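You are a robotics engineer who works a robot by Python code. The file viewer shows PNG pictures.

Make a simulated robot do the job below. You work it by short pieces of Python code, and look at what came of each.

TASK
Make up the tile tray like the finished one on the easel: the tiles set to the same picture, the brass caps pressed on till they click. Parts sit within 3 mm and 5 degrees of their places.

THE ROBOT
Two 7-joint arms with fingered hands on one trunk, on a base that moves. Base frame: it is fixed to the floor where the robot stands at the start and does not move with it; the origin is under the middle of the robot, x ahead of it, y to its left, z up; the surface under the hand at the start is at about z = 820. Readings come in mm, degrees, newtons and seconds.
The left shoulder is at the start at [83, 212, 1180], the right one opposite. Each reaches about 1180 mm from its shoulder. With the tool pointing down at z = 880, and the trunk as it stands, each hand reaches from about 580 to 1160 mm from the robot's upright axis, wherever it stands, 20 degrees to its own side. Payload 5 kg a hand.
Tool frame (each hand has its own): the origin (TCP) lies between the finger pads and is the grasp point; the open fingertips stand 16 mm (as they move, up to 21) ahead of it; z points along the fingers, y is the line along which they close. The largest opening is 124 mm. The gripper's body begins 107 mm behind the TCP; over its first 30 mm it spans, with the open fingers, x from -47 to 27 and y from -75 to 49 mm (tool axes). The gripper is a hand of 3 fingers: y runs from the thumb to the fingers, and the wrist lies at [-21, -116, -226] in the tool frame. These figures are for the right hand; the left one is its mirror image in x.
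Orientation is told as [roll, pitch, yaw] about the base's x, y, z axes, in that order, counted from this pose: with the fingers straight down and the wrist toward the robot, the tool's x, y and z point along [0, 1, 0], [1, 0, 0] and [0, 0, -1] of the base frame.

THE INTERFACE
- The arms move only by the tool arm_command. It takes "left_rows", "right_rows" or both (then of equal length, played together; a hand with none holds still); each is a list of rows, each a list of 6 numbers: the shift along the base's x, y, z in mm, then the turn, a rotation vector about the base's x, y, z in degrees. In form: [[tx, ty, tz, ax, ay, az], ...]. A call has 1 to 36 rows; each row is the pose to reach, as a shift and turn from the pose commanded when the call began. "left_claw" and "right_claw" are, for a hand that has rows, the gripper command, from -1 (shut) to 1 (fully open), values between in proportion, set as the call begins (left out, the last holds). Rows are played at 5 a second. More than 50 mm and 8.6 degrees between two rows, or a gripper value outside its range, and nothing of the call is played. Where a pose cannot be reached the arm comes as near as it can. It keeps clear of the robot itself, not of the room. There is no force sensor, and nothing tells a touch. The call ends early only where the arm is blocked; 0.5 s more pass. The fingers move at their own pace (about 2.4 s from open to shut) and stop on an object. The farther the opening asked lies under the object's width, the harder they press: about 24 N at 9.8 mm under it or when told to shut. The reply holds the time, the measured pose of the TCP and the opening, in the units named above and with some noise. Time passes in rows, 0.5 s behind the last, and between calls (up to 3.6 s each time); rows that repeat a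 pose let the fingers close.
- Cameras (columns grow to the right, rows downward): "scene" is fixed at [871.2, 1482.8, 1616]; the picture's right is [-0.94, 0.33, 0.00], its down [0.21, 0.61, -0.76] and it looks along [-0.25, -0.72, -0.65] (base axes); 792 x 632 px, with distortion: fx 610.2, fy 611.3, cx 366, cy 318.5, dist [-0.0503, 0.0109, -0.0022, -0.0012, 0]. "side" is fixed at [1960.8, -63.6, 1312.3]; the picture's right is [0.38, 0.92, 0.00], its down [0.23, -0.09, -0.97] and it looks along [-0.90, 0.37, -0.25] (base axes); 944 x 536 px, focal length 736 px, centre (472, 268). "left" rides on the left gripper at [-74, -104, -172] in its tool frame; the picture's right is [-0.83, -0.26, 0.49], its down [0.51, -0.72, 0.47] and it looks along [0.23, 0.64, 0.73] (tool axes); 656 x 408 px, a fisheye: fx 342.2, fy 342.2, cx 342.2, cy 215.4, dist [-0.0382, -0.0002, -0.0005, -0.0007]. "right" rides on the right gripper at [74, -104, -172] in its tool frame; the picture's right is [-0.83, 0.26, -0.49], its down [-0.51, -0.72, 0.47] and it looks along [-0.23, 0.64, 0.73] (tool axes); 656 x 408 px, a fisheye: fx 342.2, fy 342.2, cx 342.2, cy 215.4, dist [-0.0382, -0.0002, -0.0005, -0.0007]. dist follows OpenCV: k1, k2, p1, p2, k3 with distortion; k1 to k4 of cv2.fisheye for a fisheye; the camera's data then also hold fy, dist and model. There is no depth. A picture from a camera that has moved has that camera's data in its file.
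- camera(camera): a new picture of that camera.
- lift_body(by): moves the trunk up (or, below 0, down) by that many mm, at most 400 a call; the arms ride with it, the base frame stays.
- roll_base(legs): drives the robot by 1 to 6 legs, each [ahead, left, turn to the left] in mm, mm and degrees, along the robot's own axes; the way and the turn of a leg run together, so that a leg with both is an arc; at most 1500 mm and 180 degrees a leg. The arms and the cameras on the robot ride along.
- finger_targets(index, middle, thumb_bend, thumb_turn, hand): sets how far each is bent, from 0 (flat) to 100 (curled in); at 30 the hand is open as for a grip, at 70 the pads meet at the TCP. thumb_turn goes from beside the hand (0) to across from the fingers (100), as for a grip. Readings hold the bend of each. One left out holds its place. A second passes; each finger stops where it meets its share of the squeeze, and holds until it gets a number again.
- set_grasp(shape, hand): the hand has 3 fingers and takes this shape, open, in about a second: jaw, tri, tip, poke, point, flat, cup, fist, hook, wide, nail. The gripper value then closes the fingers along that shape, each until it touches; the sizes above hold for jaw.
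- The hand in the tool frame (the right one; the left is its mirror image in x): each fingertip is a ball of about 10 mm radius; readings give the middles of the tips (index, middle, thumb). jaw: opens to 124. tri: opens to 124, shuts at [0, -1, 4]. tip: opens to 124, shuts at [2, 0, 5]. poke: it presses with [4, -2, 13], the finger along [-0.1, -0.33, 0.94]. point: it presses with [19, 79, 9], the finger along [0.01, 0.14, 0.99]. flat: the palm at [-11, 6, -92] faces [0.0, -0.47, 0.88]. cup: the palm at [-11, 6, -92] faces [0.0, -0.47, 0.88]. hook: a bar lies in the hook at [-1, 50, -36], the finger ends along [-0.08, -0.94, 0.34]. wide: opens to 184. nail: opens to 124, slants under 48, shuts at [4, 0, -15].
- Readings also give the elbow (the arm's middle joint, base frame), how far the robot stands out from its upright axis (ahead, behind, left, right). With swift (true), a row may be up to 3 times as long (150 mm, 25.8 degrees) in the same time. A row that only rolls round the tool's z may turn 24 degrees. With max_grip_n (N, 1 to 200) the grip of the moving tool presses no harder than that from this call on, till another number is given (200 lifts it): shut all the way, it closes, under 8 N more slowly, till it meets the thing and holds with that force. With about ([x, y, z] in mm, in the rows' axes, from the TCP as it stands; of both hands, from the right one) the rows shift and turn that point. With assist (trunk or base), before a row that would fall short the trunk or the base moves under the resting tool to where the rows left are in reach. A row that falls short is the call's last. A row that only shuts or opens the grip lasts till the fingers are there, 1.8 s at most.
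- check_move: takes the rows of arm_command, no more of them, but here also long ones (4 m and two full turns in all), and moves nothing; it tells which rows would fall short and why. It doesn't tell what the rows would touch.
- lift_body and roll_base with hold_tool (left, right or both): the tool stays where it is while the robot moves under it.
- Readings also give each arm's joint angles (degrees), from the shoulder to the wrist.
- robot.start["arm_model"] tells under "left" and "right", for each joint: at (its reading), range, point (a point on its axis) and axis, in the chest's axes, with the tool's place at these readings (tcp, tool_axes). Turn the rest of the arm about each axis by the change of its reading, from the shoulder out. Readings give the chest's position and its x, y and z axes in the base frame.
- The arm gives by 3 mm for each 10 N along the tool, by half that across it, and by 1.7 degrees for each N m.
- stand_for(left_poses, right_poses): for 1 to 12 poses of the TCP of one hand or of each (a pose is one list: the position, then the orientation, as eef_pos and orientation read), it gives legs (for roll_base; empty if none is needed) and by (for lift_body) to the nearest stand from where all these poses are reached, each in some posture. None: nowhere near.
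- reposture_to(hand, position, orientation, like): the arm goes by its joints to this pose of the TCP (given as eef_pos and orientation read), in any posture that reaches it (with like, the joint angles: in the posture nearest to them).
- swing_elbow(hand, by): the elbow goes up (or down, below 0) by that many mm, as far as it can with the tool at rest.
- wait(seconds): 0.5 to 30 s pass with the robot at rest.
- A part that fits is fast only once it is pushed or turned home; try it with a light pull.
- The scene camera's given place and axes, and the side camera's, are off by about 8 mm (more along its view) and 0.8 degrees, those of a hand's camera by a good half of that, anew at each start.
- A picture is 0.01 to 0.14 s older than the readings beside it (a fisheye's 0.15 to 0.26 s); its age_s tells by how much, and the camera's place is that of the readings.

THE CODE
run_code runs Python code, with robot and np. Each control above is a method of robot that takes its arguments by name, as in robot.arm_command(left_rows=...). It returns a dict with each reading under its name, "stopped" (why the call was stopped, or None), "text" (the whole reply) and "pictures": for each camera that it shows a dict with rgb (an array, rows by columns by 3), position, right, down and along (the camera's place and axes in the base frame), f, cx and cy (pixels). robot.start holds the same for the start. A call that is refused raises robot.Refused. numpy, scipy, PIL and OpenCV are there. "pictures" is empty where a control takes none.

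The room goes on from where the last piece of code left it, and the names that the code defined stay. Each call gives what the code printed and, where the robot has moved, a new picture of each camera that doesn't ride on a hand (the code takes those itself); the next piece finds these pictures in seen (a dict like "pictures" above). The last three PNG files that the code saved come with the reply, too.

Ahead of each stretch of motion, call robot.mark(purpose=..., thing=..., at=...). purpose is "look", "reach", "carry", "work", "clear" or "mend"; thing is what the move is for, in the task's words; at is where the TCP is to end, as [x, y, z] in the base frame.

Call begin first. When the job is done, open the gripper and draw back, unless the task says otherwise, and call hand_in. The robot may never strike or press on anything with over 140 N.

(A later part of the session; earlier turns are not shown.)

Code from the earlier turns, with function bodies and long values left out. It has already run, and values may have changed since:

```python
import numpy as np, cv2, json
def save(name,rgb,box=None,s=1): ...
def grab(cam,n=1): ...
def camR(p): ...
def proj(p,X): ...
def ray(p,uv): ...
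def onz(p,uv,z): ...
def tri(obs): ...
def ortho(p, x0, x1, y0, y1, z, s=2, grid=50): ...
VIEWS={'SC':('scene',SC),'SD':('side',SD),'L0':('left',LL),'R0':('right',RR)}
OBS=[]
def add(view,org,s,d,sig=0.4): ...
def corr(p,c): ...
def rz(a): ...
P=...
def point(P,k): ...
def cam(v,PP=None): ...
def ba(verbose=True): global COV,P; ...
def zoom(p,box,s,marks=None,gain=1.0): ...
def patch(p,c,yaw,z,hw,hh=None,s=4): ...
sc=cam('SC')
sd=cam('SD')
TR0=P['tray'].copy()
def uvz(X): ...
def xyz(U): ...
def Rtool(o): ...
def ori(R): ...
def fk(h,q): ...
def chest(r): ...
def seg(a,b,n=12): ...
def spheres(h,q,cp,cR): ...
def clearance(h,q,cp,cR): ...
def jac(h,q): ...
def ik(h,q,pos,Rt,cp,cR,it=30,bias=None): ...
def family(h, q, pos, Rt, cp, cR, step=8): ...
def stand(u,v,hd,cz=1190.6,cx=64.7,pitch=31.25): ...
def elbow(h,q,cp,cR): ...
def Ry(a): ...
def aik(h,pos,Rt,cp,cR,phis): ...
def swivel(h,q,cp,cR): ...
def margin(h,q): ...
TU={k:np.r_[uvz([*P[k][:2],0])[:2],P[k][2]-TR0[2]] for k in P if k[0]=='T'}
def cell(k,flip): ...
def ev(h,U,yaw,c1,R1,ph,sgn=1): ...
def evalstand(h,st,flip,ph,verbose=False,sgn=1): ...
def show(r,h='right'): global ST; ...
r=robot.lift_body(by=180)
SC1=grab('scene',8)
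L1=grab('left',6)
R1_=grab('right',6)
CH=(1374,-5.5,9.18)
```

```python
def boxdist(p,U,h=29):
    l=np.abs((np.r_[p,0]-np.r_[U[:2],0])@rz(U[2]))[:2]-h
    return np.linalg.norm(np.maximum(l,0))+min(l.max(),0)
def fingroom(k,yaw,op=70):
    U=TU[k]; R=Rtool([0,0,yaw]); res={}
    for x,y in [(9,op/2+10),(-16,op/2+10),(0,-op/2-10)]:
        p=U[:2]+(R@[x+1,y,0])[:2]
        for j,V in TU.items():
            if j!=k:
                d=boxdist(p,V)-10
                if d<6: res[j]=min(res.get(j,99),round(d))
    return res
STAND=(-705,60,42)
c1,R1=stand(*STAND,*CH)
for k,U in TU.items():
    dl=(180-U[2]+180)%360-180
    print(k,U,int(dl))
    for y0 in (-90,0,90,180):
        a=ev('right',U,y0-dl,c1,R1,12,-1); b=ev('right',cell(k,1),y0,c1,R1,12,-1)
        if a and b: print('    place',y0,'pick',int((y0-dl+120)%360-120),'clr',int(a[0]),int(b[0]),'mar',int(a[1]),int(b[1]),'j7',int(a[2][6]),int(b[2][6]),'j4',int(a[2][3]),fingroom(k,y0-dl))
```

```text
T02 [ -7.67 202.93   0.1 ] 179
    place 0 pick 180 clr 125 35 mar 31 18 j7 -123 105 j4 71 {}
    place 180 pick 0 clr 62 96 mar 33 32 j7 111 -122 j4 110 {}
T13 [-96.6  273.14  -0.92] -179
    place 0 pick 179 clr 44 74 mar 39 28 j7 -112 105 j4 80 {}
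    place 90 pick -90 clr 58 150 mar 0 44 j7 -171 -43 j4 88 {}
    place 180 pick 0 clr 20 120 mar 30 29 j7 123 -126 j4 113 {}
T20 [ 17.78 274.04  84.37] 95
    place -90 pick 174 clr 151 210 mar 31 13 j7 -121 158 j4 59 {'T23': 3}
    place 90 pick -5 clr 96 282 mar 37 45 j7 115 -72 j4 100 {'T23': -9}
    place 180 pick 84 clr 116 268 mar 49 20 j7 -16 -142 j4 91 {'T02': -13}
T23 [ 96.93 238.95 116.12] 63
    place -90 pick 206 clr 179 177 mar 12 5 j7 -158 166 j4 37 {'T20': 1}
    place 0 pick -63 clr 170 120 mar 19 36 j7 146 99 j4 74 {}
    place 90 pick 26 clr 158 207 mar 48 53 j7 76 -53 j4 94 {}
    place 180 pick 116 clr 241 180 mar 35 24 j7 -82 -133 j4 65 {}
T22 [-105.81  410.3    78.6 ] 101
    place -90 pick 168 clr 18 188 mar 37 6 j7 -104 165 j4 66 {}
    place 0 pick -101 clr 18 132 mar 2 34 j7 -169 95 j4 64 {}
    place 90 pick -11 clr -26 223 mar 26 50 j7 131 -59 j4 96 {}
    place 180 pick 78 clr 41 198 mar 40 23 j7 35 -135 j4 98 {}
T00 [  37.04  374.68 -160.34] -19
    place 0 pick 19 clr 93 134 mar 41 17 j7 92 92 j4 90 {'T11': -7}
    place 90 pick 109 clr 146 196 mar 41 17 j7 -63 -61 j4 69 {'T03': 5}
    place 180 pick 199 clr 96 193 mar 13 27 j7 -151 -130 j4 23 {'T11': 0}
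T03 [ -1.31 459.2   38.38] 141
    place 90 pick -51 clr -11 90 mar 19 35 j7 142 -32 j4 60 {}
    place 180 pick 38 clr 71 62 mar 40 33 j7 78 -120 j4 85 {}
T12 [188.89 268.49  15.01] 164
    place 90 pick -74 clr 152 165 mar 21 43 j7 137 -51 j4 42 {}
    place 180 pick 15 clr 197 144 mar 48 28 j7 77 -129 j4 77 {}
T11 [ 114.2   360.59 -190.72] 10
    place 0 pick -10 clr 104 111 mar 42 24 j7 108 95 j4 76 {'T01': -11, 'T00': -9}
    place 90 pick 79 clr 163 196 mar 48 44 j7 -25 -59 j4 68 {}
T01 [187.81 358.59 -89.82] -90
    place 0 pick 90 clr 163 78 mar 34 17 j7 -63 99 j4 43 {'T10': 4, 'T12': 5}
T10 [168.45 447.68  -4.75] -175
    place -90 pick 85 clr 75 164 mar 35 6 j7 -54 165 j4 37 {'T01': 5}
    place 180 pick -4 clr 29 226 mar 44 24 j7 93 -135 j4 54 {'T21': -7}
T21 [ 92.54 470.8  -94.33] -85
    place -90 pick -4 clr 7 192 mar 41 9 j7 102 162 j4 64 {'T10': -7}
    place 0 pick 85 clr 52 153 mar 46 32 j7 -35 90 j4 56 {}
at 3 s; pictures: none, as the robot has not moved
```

```python
print('dresser',uvz(onz(sc,(175,190),0)),uvz(onz(sc,(335,170),0)))
b=xyz([STAND[0],STAND[1],0]); HD=TR0[2]+STAND[2]; print(b,HD)
tg=(xyz([125,-50,1100])-b)@rz(HD); yw=79-STAND[2]; print(tg,yw)
c0,R0c=chest(ST)
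sol=[q for ph,q in aik('right',tg,Rtool([0,0,yw]),c0,R0c,[12]) if q[5]<0]; print(sol)
robot.mark(purpose='reach',thing='white-sail tile',at=list(map(float,xyz([125,-50,1100]))))
r=robot.reposture_to(hand='right',position=list(map(float,tg)),orientation=[0,0,float(yw)],like=list(map(float,sol[0]))); show(r)
rows=[[-40*s,-360*s,0,0,0,0] for s in (1-np.cos(np.linspace(0,np.pi,14)[1:]))/2]
print(robot.check_move(left_rows=rows)['text'])
r=robot.arm_command(left_rows=rows); print(r['text']); show(r,'left')
```

```text
dresser [[ -591.28 -2203.96     0.  ]] [[-1395.43 -1819.64     0.  ]]
[-18.21 420.45   0.  ] 62.868297579964164
[ 543.21 -637.12 1100.  ] 37
[array([ 31.44,  96.08, -33.64,  93.59, 122.74, -50.8 , -49.22])]
t 9.8 stopped None | right [543.2, -636.0, 1100.0] [0.1, 0.0, 37.2] w 123.7 uv [ -556.75 -1127.13] q [ 34.2  95.3 -35.6  93.4 121.7 -51.6 -48.7] sw 11 clr 949
every row is in reach
left fingertips at the last pose, as now bent (base frame): [[588.0, 253.0, 1241.0], [588.0, 278.0, 1240.0], [445.0, 262.0, 1243.0]]
t: 12.8
left_eef_pos: [515.9, 261.9, 1245.1]
left_orientation: [-0.1, -0.1, 0.1]
left_gripper_width: 123.5
left_shape: jaw
left_bend: [30.0, 30.0, 30.0, 97.0]
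left_fingertips: [[-9.2, 71.5, 4.2], [16.0, 70.5, 4.3], [0.1, -72.7, 1.8]]
left_joint angles: [61.2, 61.0, -29.4, 136.7, 62.1, -102.2, 54.9]
left_elbow: [227.4, 622.2, 1240.7]
right_eef_pos: [543.3, -636.2, 1100.0]
right_orientation: [0.0, 0.0, 37.2]
right_gripper_width: 123.7
right_shape: jaw
right_bend: [30.0, 30.0, 30.0, 97.0]
right_fingertips: [[9.4, 70.7, 4.2], [-15.9, 72.4, 4.9], [-1.1, -72.1, 2.1]]
right_joint angles: [34.2, 95.2, -35.5, 93.3, 121.6, -51.7, -48.7]
right_elbow: [26.0, -687.4, 1402.1]
left joints allow a turn about the tool's z of: [230.0, -120.0]
trunk travel left (down, up): [-554.0, 9.0]
robot x, y, heading: [0.4, -1.1, 0.0]
stands out: [636.0, 260.0, 715.0, 822.0]
chest position: [-7.9, -1.1, 1374.3]
chest axes: [[0.9872, 0.0, -0.1592], [-0.0001, 1.0, 0.0], [0.1592, 0.0001, 0.9872]]
t 12.8 stopped None | left [515.9, 261.9, 1245.1] [-0.1, -0.1, 0.1] w 123.5 uv [-262.4  -278.41] q [  61.2   61.   -29.4  136.7   62.1 -102.2   54.9] sw -28 clr 97
at 13 s; pictures: scene, side
```

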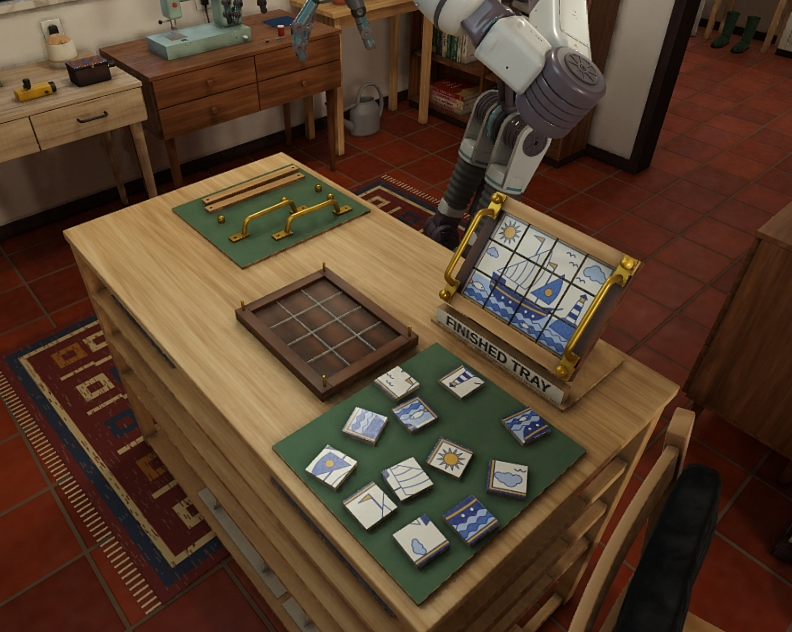

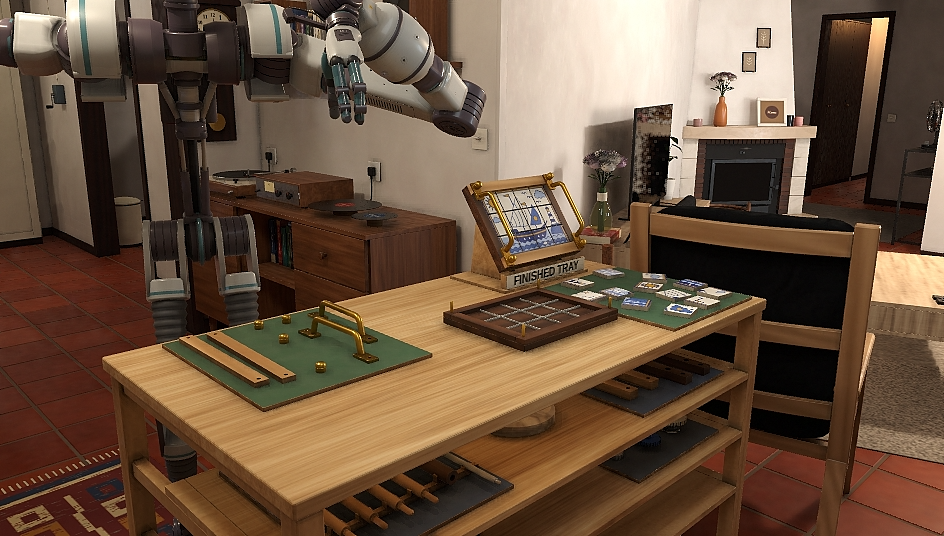

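```python
r=robot.roll_base(legs=[[0,0,float(HD)]]); print(r['text']); show(r); show(r,'left')
L2=grab('left',4); R2=grab('right',6)
save('a.png',zoom(L2,(0,0,656,408),2.2,gain=1.2)); save('b.png',zoom(R2,(0,0,656,408),2.2,gain=1.8))
```

```text
t: 16.1
left_eef_pos: [2.4, 579.3, 1244.9]
left_orientation: [-0.1, 0.0, 62.8]
left_gripper_width: 123.5
left_shape: jaw
left_bend: [30.0, 30.0, 30.0, 97.0]
left_fingertips: [[-9.2, 71.5, 4.2], [16.0, 70.5, 4.3], [0.1, -72.7, 1.8]]
left_joint angles: [61.0, 61.0, -29.3, 136.7, 62.1, -102.1, 54.9]
left_elbow: [-452.5, 485.9, 1241.8]
right_eef_pos: [815.4, 192.3, 1100.3]
right_orientation: [0.1, 0.0, 99.9]
right_gripper_width: 123.7
right_shape: jaw
right_bend: [30.0, 30.0, 30.0, 97.0]
right_fingertips: [[9.4, 70.7, 4.2], [-15.9, 72.4, 4.9], [-1.1, -72.1, 2.1]]
right_joint angles: [34.2, 95.2, -35.5, 93.2, 121.5, -51.8, -48.6]
right_elbow: [624.3, -286.9, 1402.0]
trunk travel left (down, up): [-554.0, 10.0]
robot x, y, heading: [0.5, -0.2, 62.8]
stands out: [636.0, 260.0, 715.0, 822.0]
chest position: [-2.7, -7.0, 1373.2]
chest axes: [[0.4511, 0.8783, -0.1582], [-0.8895, 0.4569, 0.0003], [0.0725, 0.1406, 0.9874]]
t 16.1 stopped None | right [815.4, 192.3, 1100.3] [0.1, 0.0, 99.9] w 123.7 uv [  -7.34 -450.13] q [ 34.2  95.2 -35.5  93.2 121.5 -51.8 -48.6] sw 11 clr 594
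t 16.1 stopped None | left [2.4, 579.3, 1244.9] [-0.1, 0.0, 62.8] w 123.5 uv [-629.15  201.09] q [  61.    61.   -29.3  136.7   62.1 -102.1   54.9] sw -28 clr 348
at 16 s; pictures: scene, side, a.png, b.png
```

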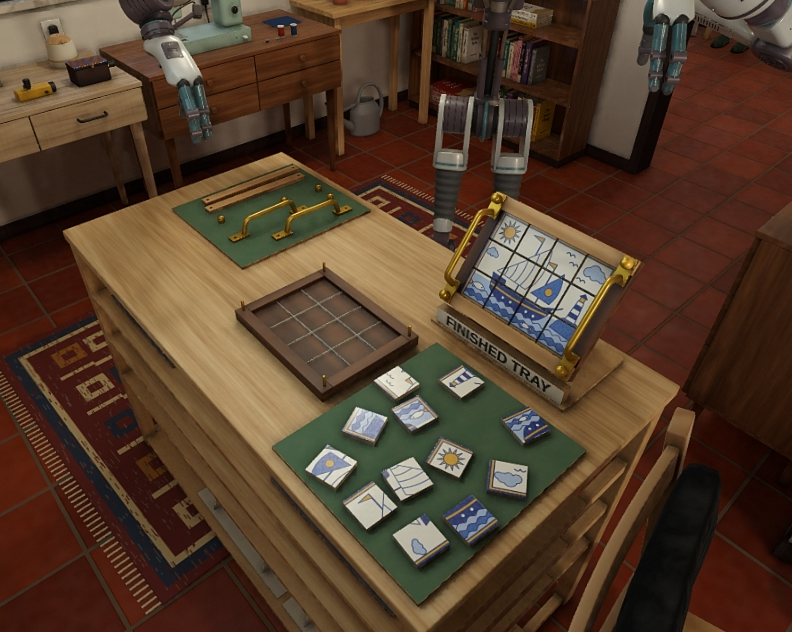

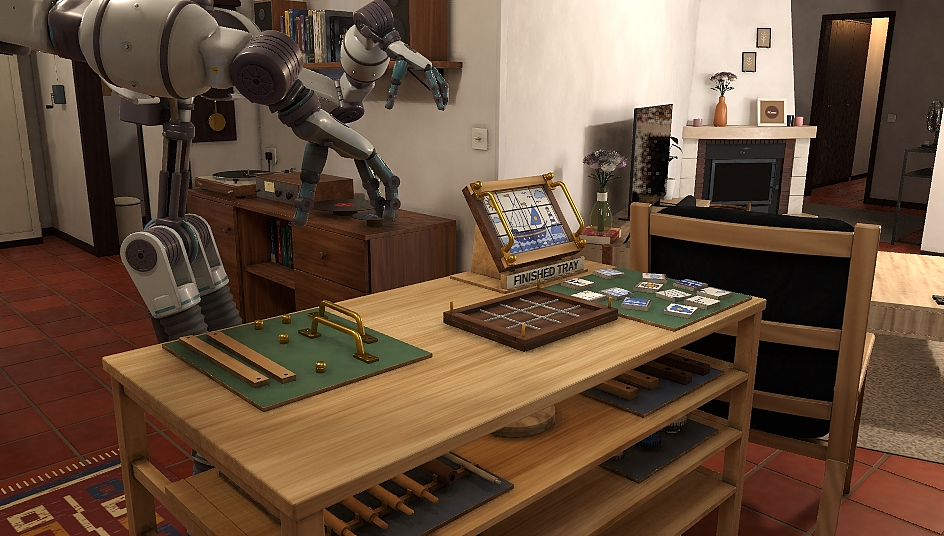

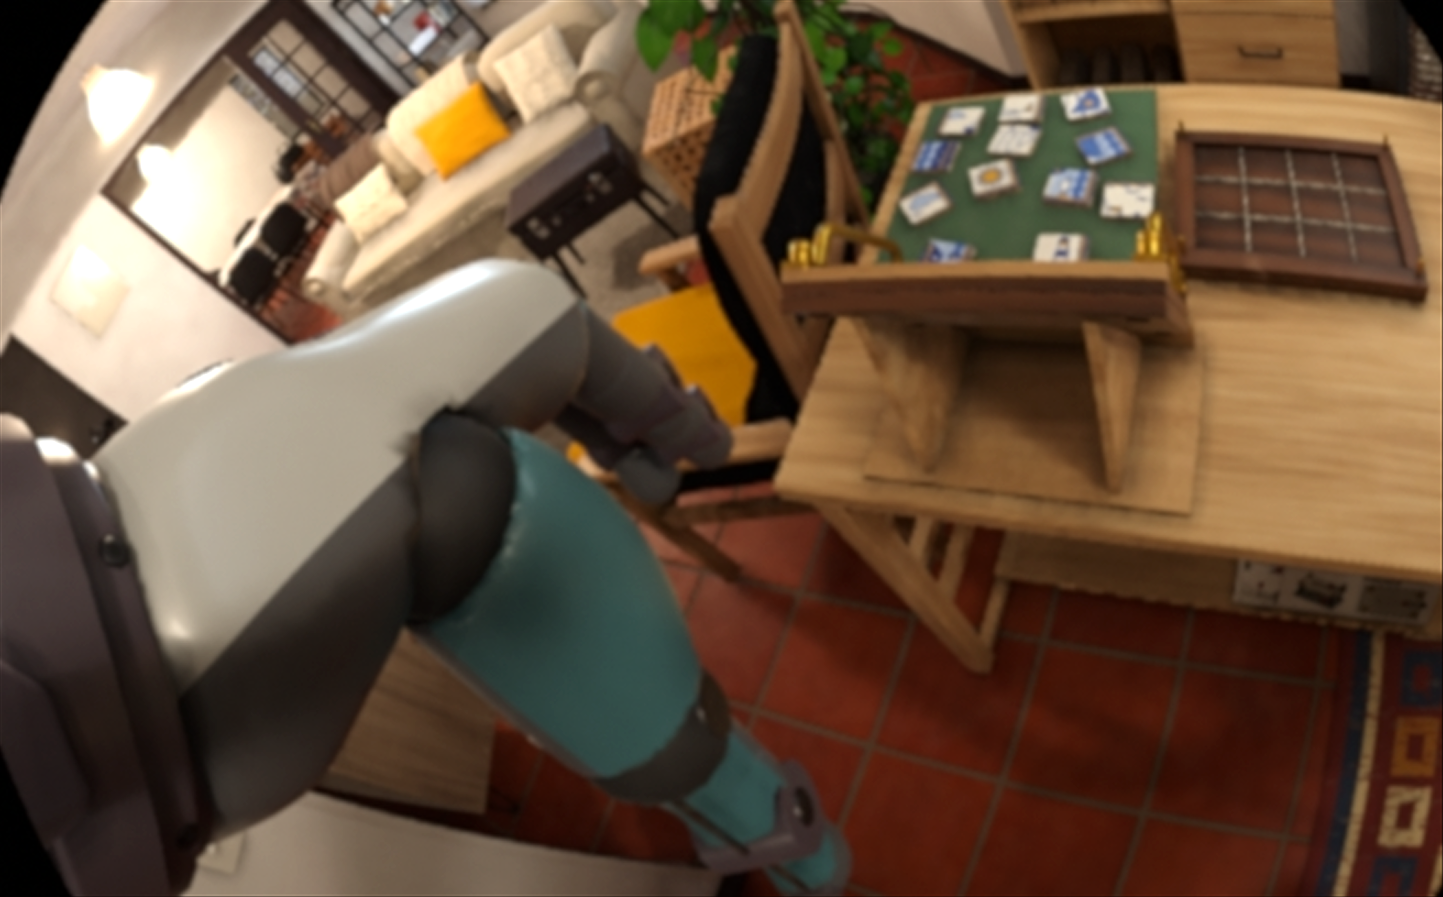

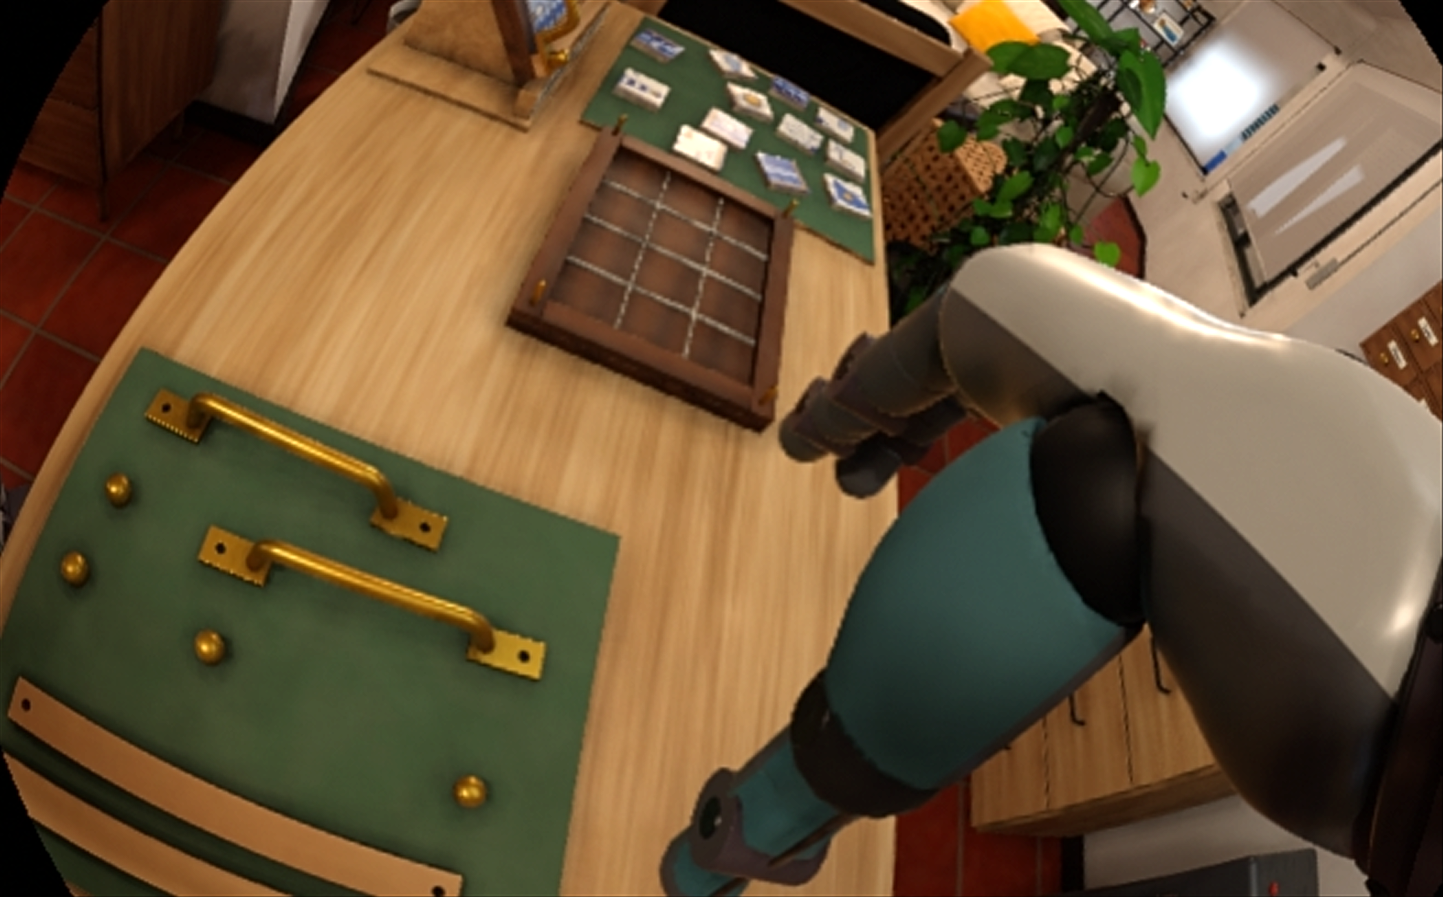

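```python
VIEWS.update({'L1':('left',L1),'R1':('right',R1_),'L2':('left',L2),'R2':('right',R2)})
print('wall floor',[uvz(onz(cam('R2'),np.array(uv)/2.2,0))[0] for uv in [(262,145),(185,125),(105,218)]])
print('wall corner',uvz(tri([(cam('R2'),np.array([274,122])/2.2),(cam('L2'),np.array([722,878])/2.2)])[0]))
print('switch',uvz(tri([(sd,np.array([480,138.])),(cam('L2'),np.array([222,852])/2.2)])[0]))
def gray(p): return p['rgb'].astype(np.float32)@np.float32([.33,.5,.17])
def refine_pt(v,k,size=None):
    # refine a landmark's image position around its prediction, using a top-down patch
    p=cam(v); X=point(P,k); s=4
    yaw=P['tray'][2]
    if k[0]=='x':
        im=patch(p,X,yaw,X[2],26,s=s).astype(np.float32)[...,2]
        n=im.shape[0]; a=(n/2-.5-np.arange(n))/s
        res=[]
        for ax in (0,1):
            I=im if ax==0 else im.T
            ps=[]
            for lo,hi in ((8,24),(-24,-8)):
                pr=I[:,(a>lo)&(a<hi)].mean(1); m=np.abs(a)<10
                j=np.argmax(np.where(m,cv2.GaussianBlur(pr[:,None],(1,0),0,sigmaY=4)[:,0],-1))
                w=np.abs(a-a[j])<5; bg=np.median(pr[np.abs(a-a[j])<10]); ww=np.clip(pr-bg-(pr[j]-bg)*.3,0,None)*w
                if pr[j]-bg<12: return None
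                ps.append((ww*a).sum()/ww.sum())
            if abs(ps[0]-ps[1])>1.5: return None
            res.append(np.mean(ps))
        d=np.array(res)
    else:
        im=patch(p,X,yaw,X[2],10,s=s).astype(np.float32)[...,0]
        n=im.shape[0]; a=(n/2-.5-np.arange(n))/s; A,B=np.meshgrid(a,a,indexing='ij')
        g=cv2.GaussianBlur(im,(0,0),5); i,j=np.unravel_index(np.argmin(np.where(np.hypot(A,B)<6,g,1e9)),g.shape)
        rr=np.hypot(A-a[i],B-a[j]); bg=np.median(im[(rr>5.5)&(rr<7.5)])
        if g[i,j]>bg*.8: return None
        w=np.clip(bg*.85-im,0,None)*(rr<5.5); d=np.array([(w*A).sum(),(w*B).sum()])/w.sum()
    return proj(p,X+rz(yaw)@[d[0],d[1],0]),d
def setobs(v,keys,sig=0.2):
    global OBS
    if VIEWS[v][0] in('left','right') and 'v_'+v not in P: P['v_'+v]=np.zeros(6)
    out={}
    for k in keys:
        r=refine_pt(v,k)
        if r is None: out[k]=None; continue
        OBS=[o for o in OBS if not(o[0]==v and o[1]==k)]+[(v,k,r[0],sig)]; out[k]=np.round(r[1],1).tolist()
    print(v,out)
XS=['xN0','xN1','xN2','xF0','xF1','xF2']
VIEWS['SC']=('scene',SC1)
P['hBn']=onz(sc,(165+1263/7,155+370/7),836)[0,:2]
OBS=[o for o in OBS if not(o[0]=='L0' and o[1]=='T02_2') and not (o[0]=='SC' and o[1] in('inFL','T03_3','T03_1','T13_1'))]
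setobs('SC',XS+['sAf','sAn','sBf','sBn','hAf','hAn','hBf','hBn'])
setobs('L0',XS+['sAf','sBf','hAf','hBf']); setobs('R0',['sAf','sBf','hAf','hAn','hBf'])
setobs('L1',XS+['sAf','sBf','hAf','hAn','hBf']); setobs('R1',['xN0','xF0','sAf','sBf','hAf','hAn','hBf'])
setobs('L2',XS,.3); setobs('R2',XS+['sAf','sAn','hAf','hAn','hBf','hBn'])
ba()
save('a.png',zoom(L2,(540,235,656,305),10,gain=2.2))
```

```text
wall floor [array([-970.4 ,  846.69,    0.  ]), array([-1233.78,   820.73,     0.  ]), array([-1204.05,   440.2 ,     0.  ])]
wall corner [-950.06  849.14   77.66]
switch [-1044.51   847.15  1093.33]
SC {'xN0': [0.0, -0.6], 'xN1': [-0.4, -1.1], 'xN2': [-0.0, -0.9], 'xF0': [-0.2, -0.2], 'xF1': [-0.1, -0.5], 'xF2': [-0.4, -0.9], 'sAf': [-0.8, -0.5], 'sAn': [-0.2, -0.1], 'sBf': [-0.2, -0.7], 'sBn': [-1.3, -1.2], 'hAf': [-0.4, -0.9], 'hAn': [0.3, 0.8], 'hBf': [-0.4, 0.2], 'hBn': [-0.6, -0.3]}
L0 {'xN0': [0.4, 0.2], 'xN1': [0.1, 0.2], 'xN2': [-0.0, 0.1], 'xF0': [0.4, 0.2], 'xF1': [0.4, 0.3], 'xF2': [0.2, 0.1], 'sAf': None, 'sBf': None, 'hAf': [-0.1, 0.7], 'hBf': [-0.1, 0.5]}
R0 {'sAf': [-0.1, 0.1], 'sBf': [-0.0, 0.3], 'hAf': [-0.1, -0.2], 'hAn': [0.0, -0.4], 'hBf': [-0.1, -0.4]}
L1 {'xN0': [8.0, -3.4], 'xN1': [7.6, -3.3], 'xN2': [7.4, -2.9], 'xF0': [8.6, -3.5], 'xF1': [8.2, -3.0], 'xF2': [7.8, -2.8], 'sAf': None, 'sBf': [-1.2, 8.2], 'hAf': [1.2, 8.2], 'hAn': None, 'hBf': None}
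R1 {'xN0': [11.6, 2.0], 'xF0': None, 'sAf': None, 'sBf': None, 'hAf': None, 'hAn': [-6.6, -3.0], 'hBf': None}
L2 {'xN0': [0.2, 1.0], 'xN1': [0.7, 1.0], 'xN2': None, 'xF0': None, 'xF1': None, 'xF2': [0.6, 1.4]}
R2 {'xN0': [-4.0, 0.3], 'xN1': [-3.9, 0.4], 'xN2': None, 'xF0': [-4.4, 0.6], 'xF1': [-4.4, 0.5], 'xF2': [-4.4, 0.5], 'sAf': None, 'sAn': [-2.8, 0.4], 'hAf': [-3.5, 0.3], 'hAn': [-2.4, 0.5], 'hBf': [-3.2, 0.4], 'hBn': [-3.3, -0.8]}
cost 273.6691301930334 431
tray [660.41 613.01  20.96] +- [1.12 1.34 0.13]
pitch [61.17] +- [0.2]
pin [ 99.79 133.3 ] +- [0.39 0.49]
inn [ 90.17 120.86] +- [0.5  0.56]
out [113.24 144.3 ] +- [0.45 0.56]
zt [824.43] +- [2.62]
zx [841.18] +- [2.58]
zr [847.69] +- [2.59]
zp [871.13] +- [2.58]
zm [828.52] +- [2.62]
zs [839.1] +- [2.62]
zh [835.15] +- [2.59]
zT [839.59] +- [2.66]
tw [57.65] +- [0.28]
c_scene [-2.22 -6.67 -4.24 -0.34 -0.23 -0.07] +- [3.14 2.82 4.4  0.07 0.11 0.11]
c_side [ 0.17  5.2  -0.93  0.12  0.18 -0.49] +- [3.3  3.12 4.05 0.09 0.13 0.06]
c_left [ 0.89 -2.47 -6.81 -0.44  0.38 -0.34] +- [1.74 1.81 2.17 0.17 0.13 0.12]
c_right [-4.45  3.26  4.37 -0.09  0.07  0.26] +- [1.43 1.67 1.9  0.13 0.11 0.13]
sAf [805.69  88.43] +- [0.9 0.9]
sAn [555.8   -4.57] +- [0.97 1.09]
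sBf [807.31  45.08] +- [0.94 0.98]
sBn [559.17 -53.01] +- [1.13 1.34]
hAf [770.7  238.35] +- [0.76 0.73]
hAn [586.13 160.58] +- [0.73 0.75]
hBf [673.46 263.23] +- [0.68 0.72]
m1FR [899.94  40.67] +- [1.22 1.11]
m1FL [775.68 352.72] +- [0.95 0.94]
m1NL [425.83 215.7 ] +- [1.59 2.25]
m1NR [551.27 -99.17] +- [1.53 1.46]
m2FR [818.8  855.45] +- [1.82 2.21]
m2FL [ 694.02 1168.1 ] +- [2.31 2.98]
m2NL [ 344.06 1030.47] +- [2.6 2.8]
m2NR [468.58 716.34] +- [1.88 2.2 ]
T02 [580.99 798.86  21.41] +- [1.59 1.99 0.75]
T13 [471.62 832.02  18.61] +- [1.86 2.22 0.91]
T20 [579.09 874.71 105.27] +- [1.74 2.2  0.71]
T23 [665.61 870.29 136.96] +- [1.67 2.15 0.72]
T22 [414.89 957.77  99.5 ] +- [2.14 2.46 0.66]
T00 [ 561.19  975.52 -139.45] +- [1.94 2.44 0.66]
T03 [ 495.27 1040.63   58.55] +- [2.19 2.66 0.87]
T12 [740.97 930.62  35.91] +- [1.8  2.32 0.69]
T11 [ 638.4   989.94 -169.89] +- [1.91 2.46 0.75]
T01 [ 707.87 1014.3   -68.94] +- [1.94 2.52 0.57]
T10 [ 658.02 1090.56   16.14] +- [2.1  2.72 0.54]
T21 [ 578.79 1085.07  -73.43] +- [2.14 2.72 0.57]
hBn [484.98 197.15] +- [0.98 0.87]
v_L0 [ 0.51 -0.62  1.02  0.18 -0.04  0.16] +- [0.48 0.55 0.75 0.1  0.07 0.1 ]
v_R0 [ 0.18  0.21  0.11 -0.04  0.05 -0.  ] +- [0.4  0.41 0.39 0.07 0.07 0.06]
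v_L1 [-0.44  0.53 -1.67 -0.33  0.1  -0.26] +- [0.46 0.52 1.15 0.11 0.07 0.12]
v_R1 [-0.54 -0.03  0.18  0.07 -0.13 -0.05] +- [0.51 0.4  0.41 0.09 0.08 0.08]
v_L2 [-0.03  0.01  0.04 -0.   -0.03  0.  ] +- [0.4  0.4  0.4  0.07 0.07 0.07]
v_R2 [ 0.22 -0.13 -0.27 -0.03  0.06  0.08] +- [0.41 0.4  0.41 0.07 0.08 0.07]
  res SD hAf [0.22 1.01]
  res R0 pbNR [1.09 0.5 ]
  res SC T11_3 [0.24 1.55]
  res SD m2NL [1.99 0.53]
  res L1 xN0 [-0.05  0.71]
  res L1 xF0 [0.22 0.65]
  res L1 sBf [-0.12 -2.54]
  res L1 hAf [ 0.97 -3.68]
  res R1 xN0 [0.07 5.56]
  res R1 hAn [-0.26 -3.18]
at 16 s; pictures: a.png
```

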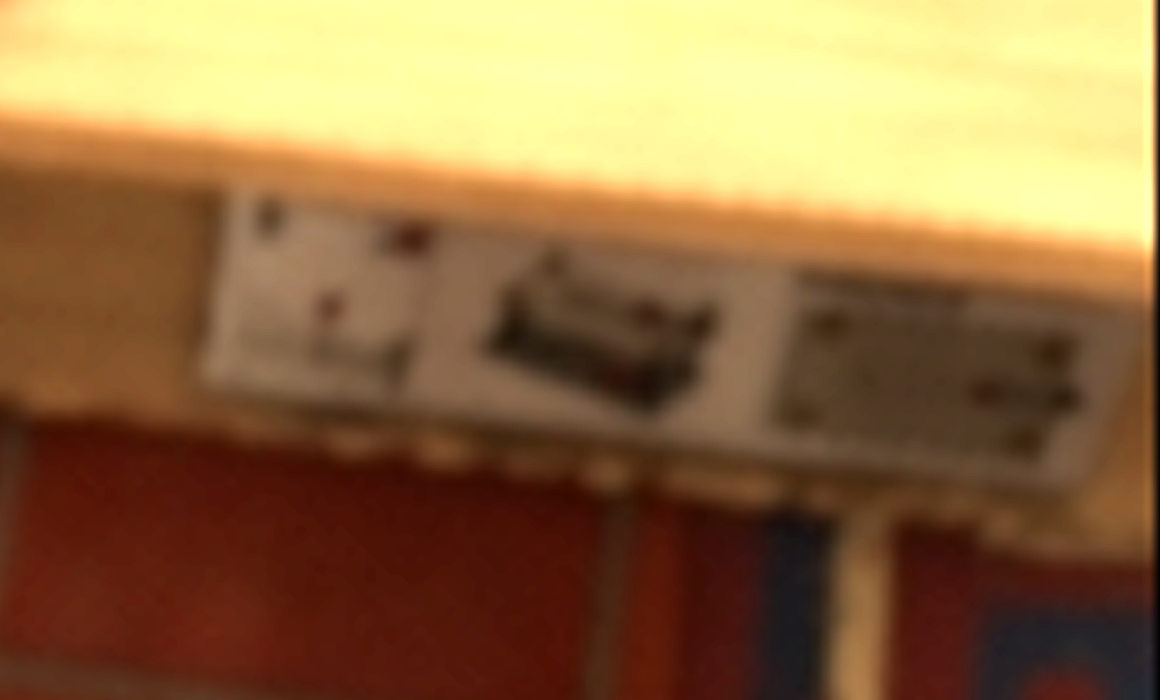

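```python
OBS=[o for o in OBS if o[0] not in('L1','R1')]; P.pop('v_L1'); P.pop('v_R1')
for i in range(3):
    r=robot.camera(camera='right'); p=r['pictures']['right']
    print({k:v for k,v in r.items() if k!='pictures'},p['position'],p['along'],p['age_s'],cv2.phaseCorrelate(gray(p)[100:400,20:300].copy(),gray(R2)[100:400,20:300].copy()))
print(R2['position'],R2['along'])
r=robot.wait(seconds=0.5); show(r)
R2b=grab('right',6); L2b=grab('left',4)
print(R2b['position'],R2b['along'],cv2.phaseCorrelate(gray(R2b)[100:400,20:300].copy(),gray(R2)[100:400,20:300].copy()))
VIEWS['R2']=('right',R2b); VIEWS['L2']=('left',L2b); P['v_R2']=np.zeros(6); P['v_L2']=np.zeros(6)
OBS=[o for o in OBS if o[0] not in('L2','R2')]
setobs('L2',XS,.3); setobs('R2',XS+['sAf','sAn','hAf','hAn','hBf','hBn'])
ba()
```

```text
{'stopped': None, 'text': 'taken', 'taken': ''} [ 759.7   77.7 1271.4] [ 0.12  0.67 -0.73] 0.225 ((-0.0019113882134718096, 0.010869121825635375), 0.9905739579377351)
{'stopped': None, 'text': 'taken', 'taken': ''} [ 759.7   77.7 1271.4] [ 0.12  0.67 -0.73] 0.225 ((-0.0033867474984390356, 0.00023810573051719075), 0.9916886835628086)
{'stopped': None, 'text': 'taken', 'taken': ''} [ 759.7   77.7 1271.4] [ 0.12  0.67 -0.73] 0.225 ((0.0012944801365222247, -0.004088451145008776), 0.9928995734673959)
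[ 759.7   77.7 1271.4] [ 0.12  0.67 -0.73]
t 16.6 stopped None | right [814.7, 192.6, 1100.4] [0.0, 0.0, 99.9] w 123.7 uv [  -7.89 -449.6 ] q [ 34.2  95.2 -35.5  93.3 121.6 -51.8 -48.7] sw 11 clr 593
[ 759.7   77.5 1272.1] [ 0.12  0.67 -0.73] ((0.13560102997871581, -0.07717697767500908), 0.9802331012266654)
L2 {'xN0': [1.9, -0.2], 'xN1': [1.4, 0.2], 'xN2': None, 'xF0': None, 'xF1': None, 'xF2': None}
R2 {'xN0': [-1.3, 1.4], 'xN1': [-1.2, 2.1], 'xN2': [-0.9, 3.0], 'xF0': [-1.3, 0.7], 'xF1': [-1.2, 1.1], 'xF2': [-1.2, 1.8], 'sAf': None, 'sAn': [-0.6, 0.3], 'hAf': [-0.6, 0.7], 'hAn': [-0.2, 1.0], 'hBf': [-0.4, 1.2], 'hBn': [-0.9, 0.6]}
cost 82.46784264277392 399
tray [660.37 614.7   20.86] +- [1.09 1.38 0.13]
pitch [61.29] +- [0.22]
pin [100.   133.59] +- [0.41 0.51]
inn [ 90.4  121.12] +- [0.5  0.58]
out [113.43 144.62] +- [0.47 0.58]
zt [824.21] +- [2.47]
zx [840.77] +- [2.43]
zr [847.53] +- [2.44]
zp [871.] +- [2.43]
zm [828.52] +- [2.47]
zs [839.34] +- [2.47]
zh [835.23] +- [2.44]
zT [839.14] +- [2.51]
tw [57.77] +- [0.29]
c_scene [-1.4  -4.4  -7.78 -0.29 -0.24 -0.03] +- [3.06 2.68 4.67 0.07 0.11 0.1 ]
c_side [ 0.68  4.87 -3.58  0.12  0.21 -0.46] +- [3.26 3.04 4.26 0.09 0.13 0.06]
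c_left [ 1.31 -0.6  -6.23 -0.09  0.16 -0.16] +- [1.7  1.71 2.02 0.15 0.13 0.1 ]
c_right [-4.26  0.95  3.27 -0.33  0.16  0.16] +- [1.4  1.58 1.84 0.13 0.11 0.13]
sAf [805.86  88.94] +- [0.9 0.9]
sAn [555.14  -4.55] +- [0.97 1.1 ]
sBf [807.78  45.37] +- [0.94 0.99]
sBn [558.7  -52.75] +- [1.13 1.36]
hAf [770.83 239.15] +- [0.75 0.72]
hAn [585.85 161.53] +- [0.73 0.73]
hBf [673.33 264.38] +- [0.67 0.71]
m1FR [900.33  40.96] +- [1.24 1.12]
m1FL [775.8  353.82] +- [0.94 0.93]
m1NL [425.18 216.61] +- [1.61 2.25]
m1NR [550.63 -99.04] +- [1.52 1.49]
m2FR [819.25 857.9 ] +- [1.79 2.3 ]
m2FL [ 694.48 1171.24] +- [2.23 3.13]
m2NL [ 344.05 1033.57] +- [2.59 2.91]
m2NR [468.44 718.76] +- [1.87 2.24]
T02 [580.91 800.95  21.44] +- [1.54 2.06 0.75]
T13 [471.35 834.33  18.58] +- [1.83 2.29 0.91]
T20 [579.05 877.09 105.24] +- [1.69 2.29 0.71]
T23 [665.75 872.58 136.95] +- [1.62 2.24 0.72]
T22 [414.63 960.43  99.46] +- [2.11 2.56 0.66]
T00 [ 561.2   978.16 -139.48] +- [1.89 2.55 0.66]
T03 [ 495.22 1043.45   58.5 ] +- [2.14 2.78 0.87]
T12 [741.28 933.05  35.88] +- [1.74 2.43 0.69]
T11 [ 638.56  992.57 -169.91] +- [1.85 2.58 0.75]
T01 [ 708.18 1016.98  -68.99] +- [1.88 2.64 0.57]
T10 [ 658.29 1093.43   16.11] +- [2.03 2.86 0.54]
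T21 [ 578.91 1087.95  -73.46] +- [2.07 2.86 0.56]
hBn [484.39 197.75] +- [0.99 0.85]
v_L0 [ 0.02 -0.07 -0.07  0.02  0.02 -0.03] +- [0.39 0.39 0.4  0.07 0.07 0.07]
v_R0 [-0.11  0.01  0.04  0.02 -0.03  0.01] +- [0.4  0.39 0.38 0.07 0.08 0.07]
v_L2 [ 0.    0.06  0.02 -0.03 -0.01  0.02] +- [0.4  0.39 0.4  0.07 0.07 0.07]
v_R2 [ 0.04  0.   -0.01 -0.04  0.04  0.01] +- [0.39 0.39 0.38 0.07 0.08 0.07]
  res R0 pbNR [1.08 0.74]
  res SC T11_3 [0.23 1.56]
  res SD m2NL [2.17 0.44]
at 17 s; pictures: scene, side
```

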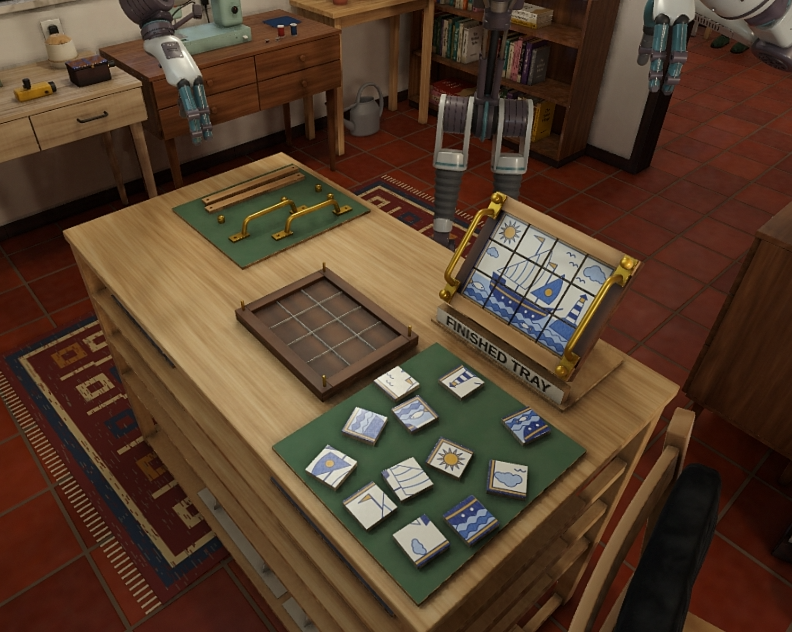

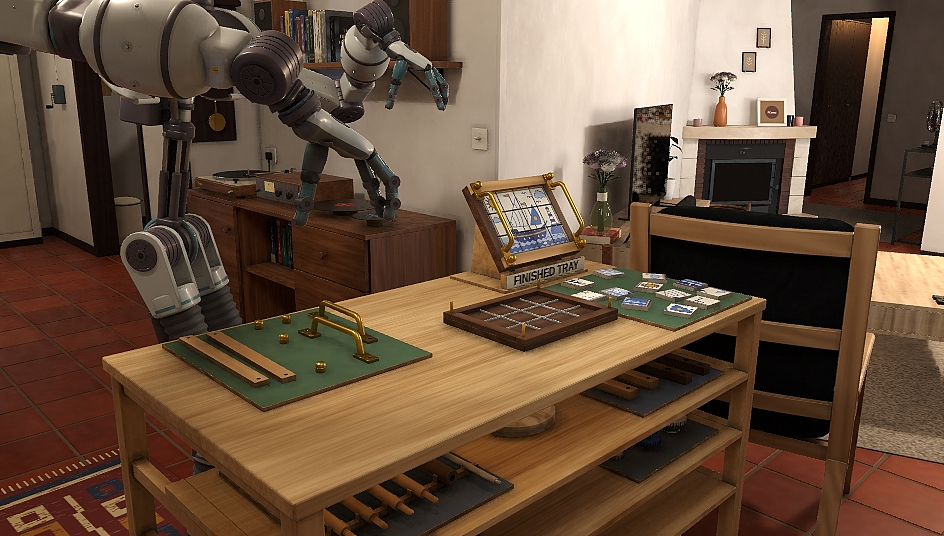

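```python
x,y,hd=ST['robot x, y, heading']; d=(b-[x,y,0])@rz(hd); print(d)
r=robot.roll_base(legs=[[float(d[0]),float(d[1]),0]]); show(r)
r=robot.wait(seconds=0.6); print(r['text']); show(r)
R3=grab('right',6); L3=grab('left',4)
VIEWS['R3']=('right',R3); setobs('R3',XS)
save('b.png',zoom(R3,(0,0,440,408),3.4,gain=1.8))
```

```text
[365.62 208.83   0.  ]
t 19.9 stopped None | right [793.0, 618.4, 1099.8] [0.1, 0.0, 100.3] w 123.7 uv [123.51 -44.  ] q [ 34.2  95.2 -35.5  93.3 121.6 -51.8 -48.6] sw 11 clr 383
t: 20.5
left_eef_pos: [-23.0, 1000.4, 1244.8]
left_orientation: [-0.1, -0.1, 63.2]
left_gripper_width: 123.5
left_shape: jaw
left_bend: [30.0, 30.0, 30.0, 97.0]
left_fingertips: [[-9.2, 71.5, 4.2], [16.0, 70.5, 4.3], [0.1, -72.7, 1.8]]
left_joint angles: [61.0, 61.0, -29.3, 136.6, 62.1, -102.1, 54.9]
left_elbow: [-473.1, 901.0, 1245.5]
right_eef_pos: [793.0, 618.4, 1099.7]
right_orientation: [0.2, 0.0, 100.3]
right_gripper_width: 123.7
right_shape: jaw
right_bend: [30.0, 30.0, 30.0, 97.0]
right_fingertips: [[9.4, 70.7, 4.2], [-15.9, 72.4, 4.9], [-1.1, -72.1, 2.1]]
right_joint angles: [34.2, 95.2, -35.5, 93.3, 121.6, -51.8, -48.7]
right_elbow: [605.6, 131.4, 1404.0]
trunk travel left (down, up): [-554.0, 10.0]
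robot x, y, heading: [-19.4, 420.4, 63.3]
stands out: [636.0, 260.0, 715.0, 822.0]
chest position: [-24.8, 413.8, 1373.0]
chest axes: [[0.4453, 0.8812, -0.1585], [-0.8925, 0.451, -0.0001], [0.0714, 0.1415, 0.9874]]
t 20.5 stopped None | right [793.0, 618.4, 1099.7] [0.2, 0.0, 100.3] w 123.7 uv [123.51 -44.  ] q [ 34.2  95.2 -35.5  93.3 121.6 -51.8 -48.7] sw 11 clr 383
R3 {'xN0': [-1.2, 1.3], 'xN1': [-1.0, 1.4], 'xN2': [-1.0, 1.6], 'xF0': [-1.2, 1.3], 'xF1': [-1.1, 1.4], 'xF2': [-1.1, 1.7]}
at 20 s; pictures: scene, side, b.png
```

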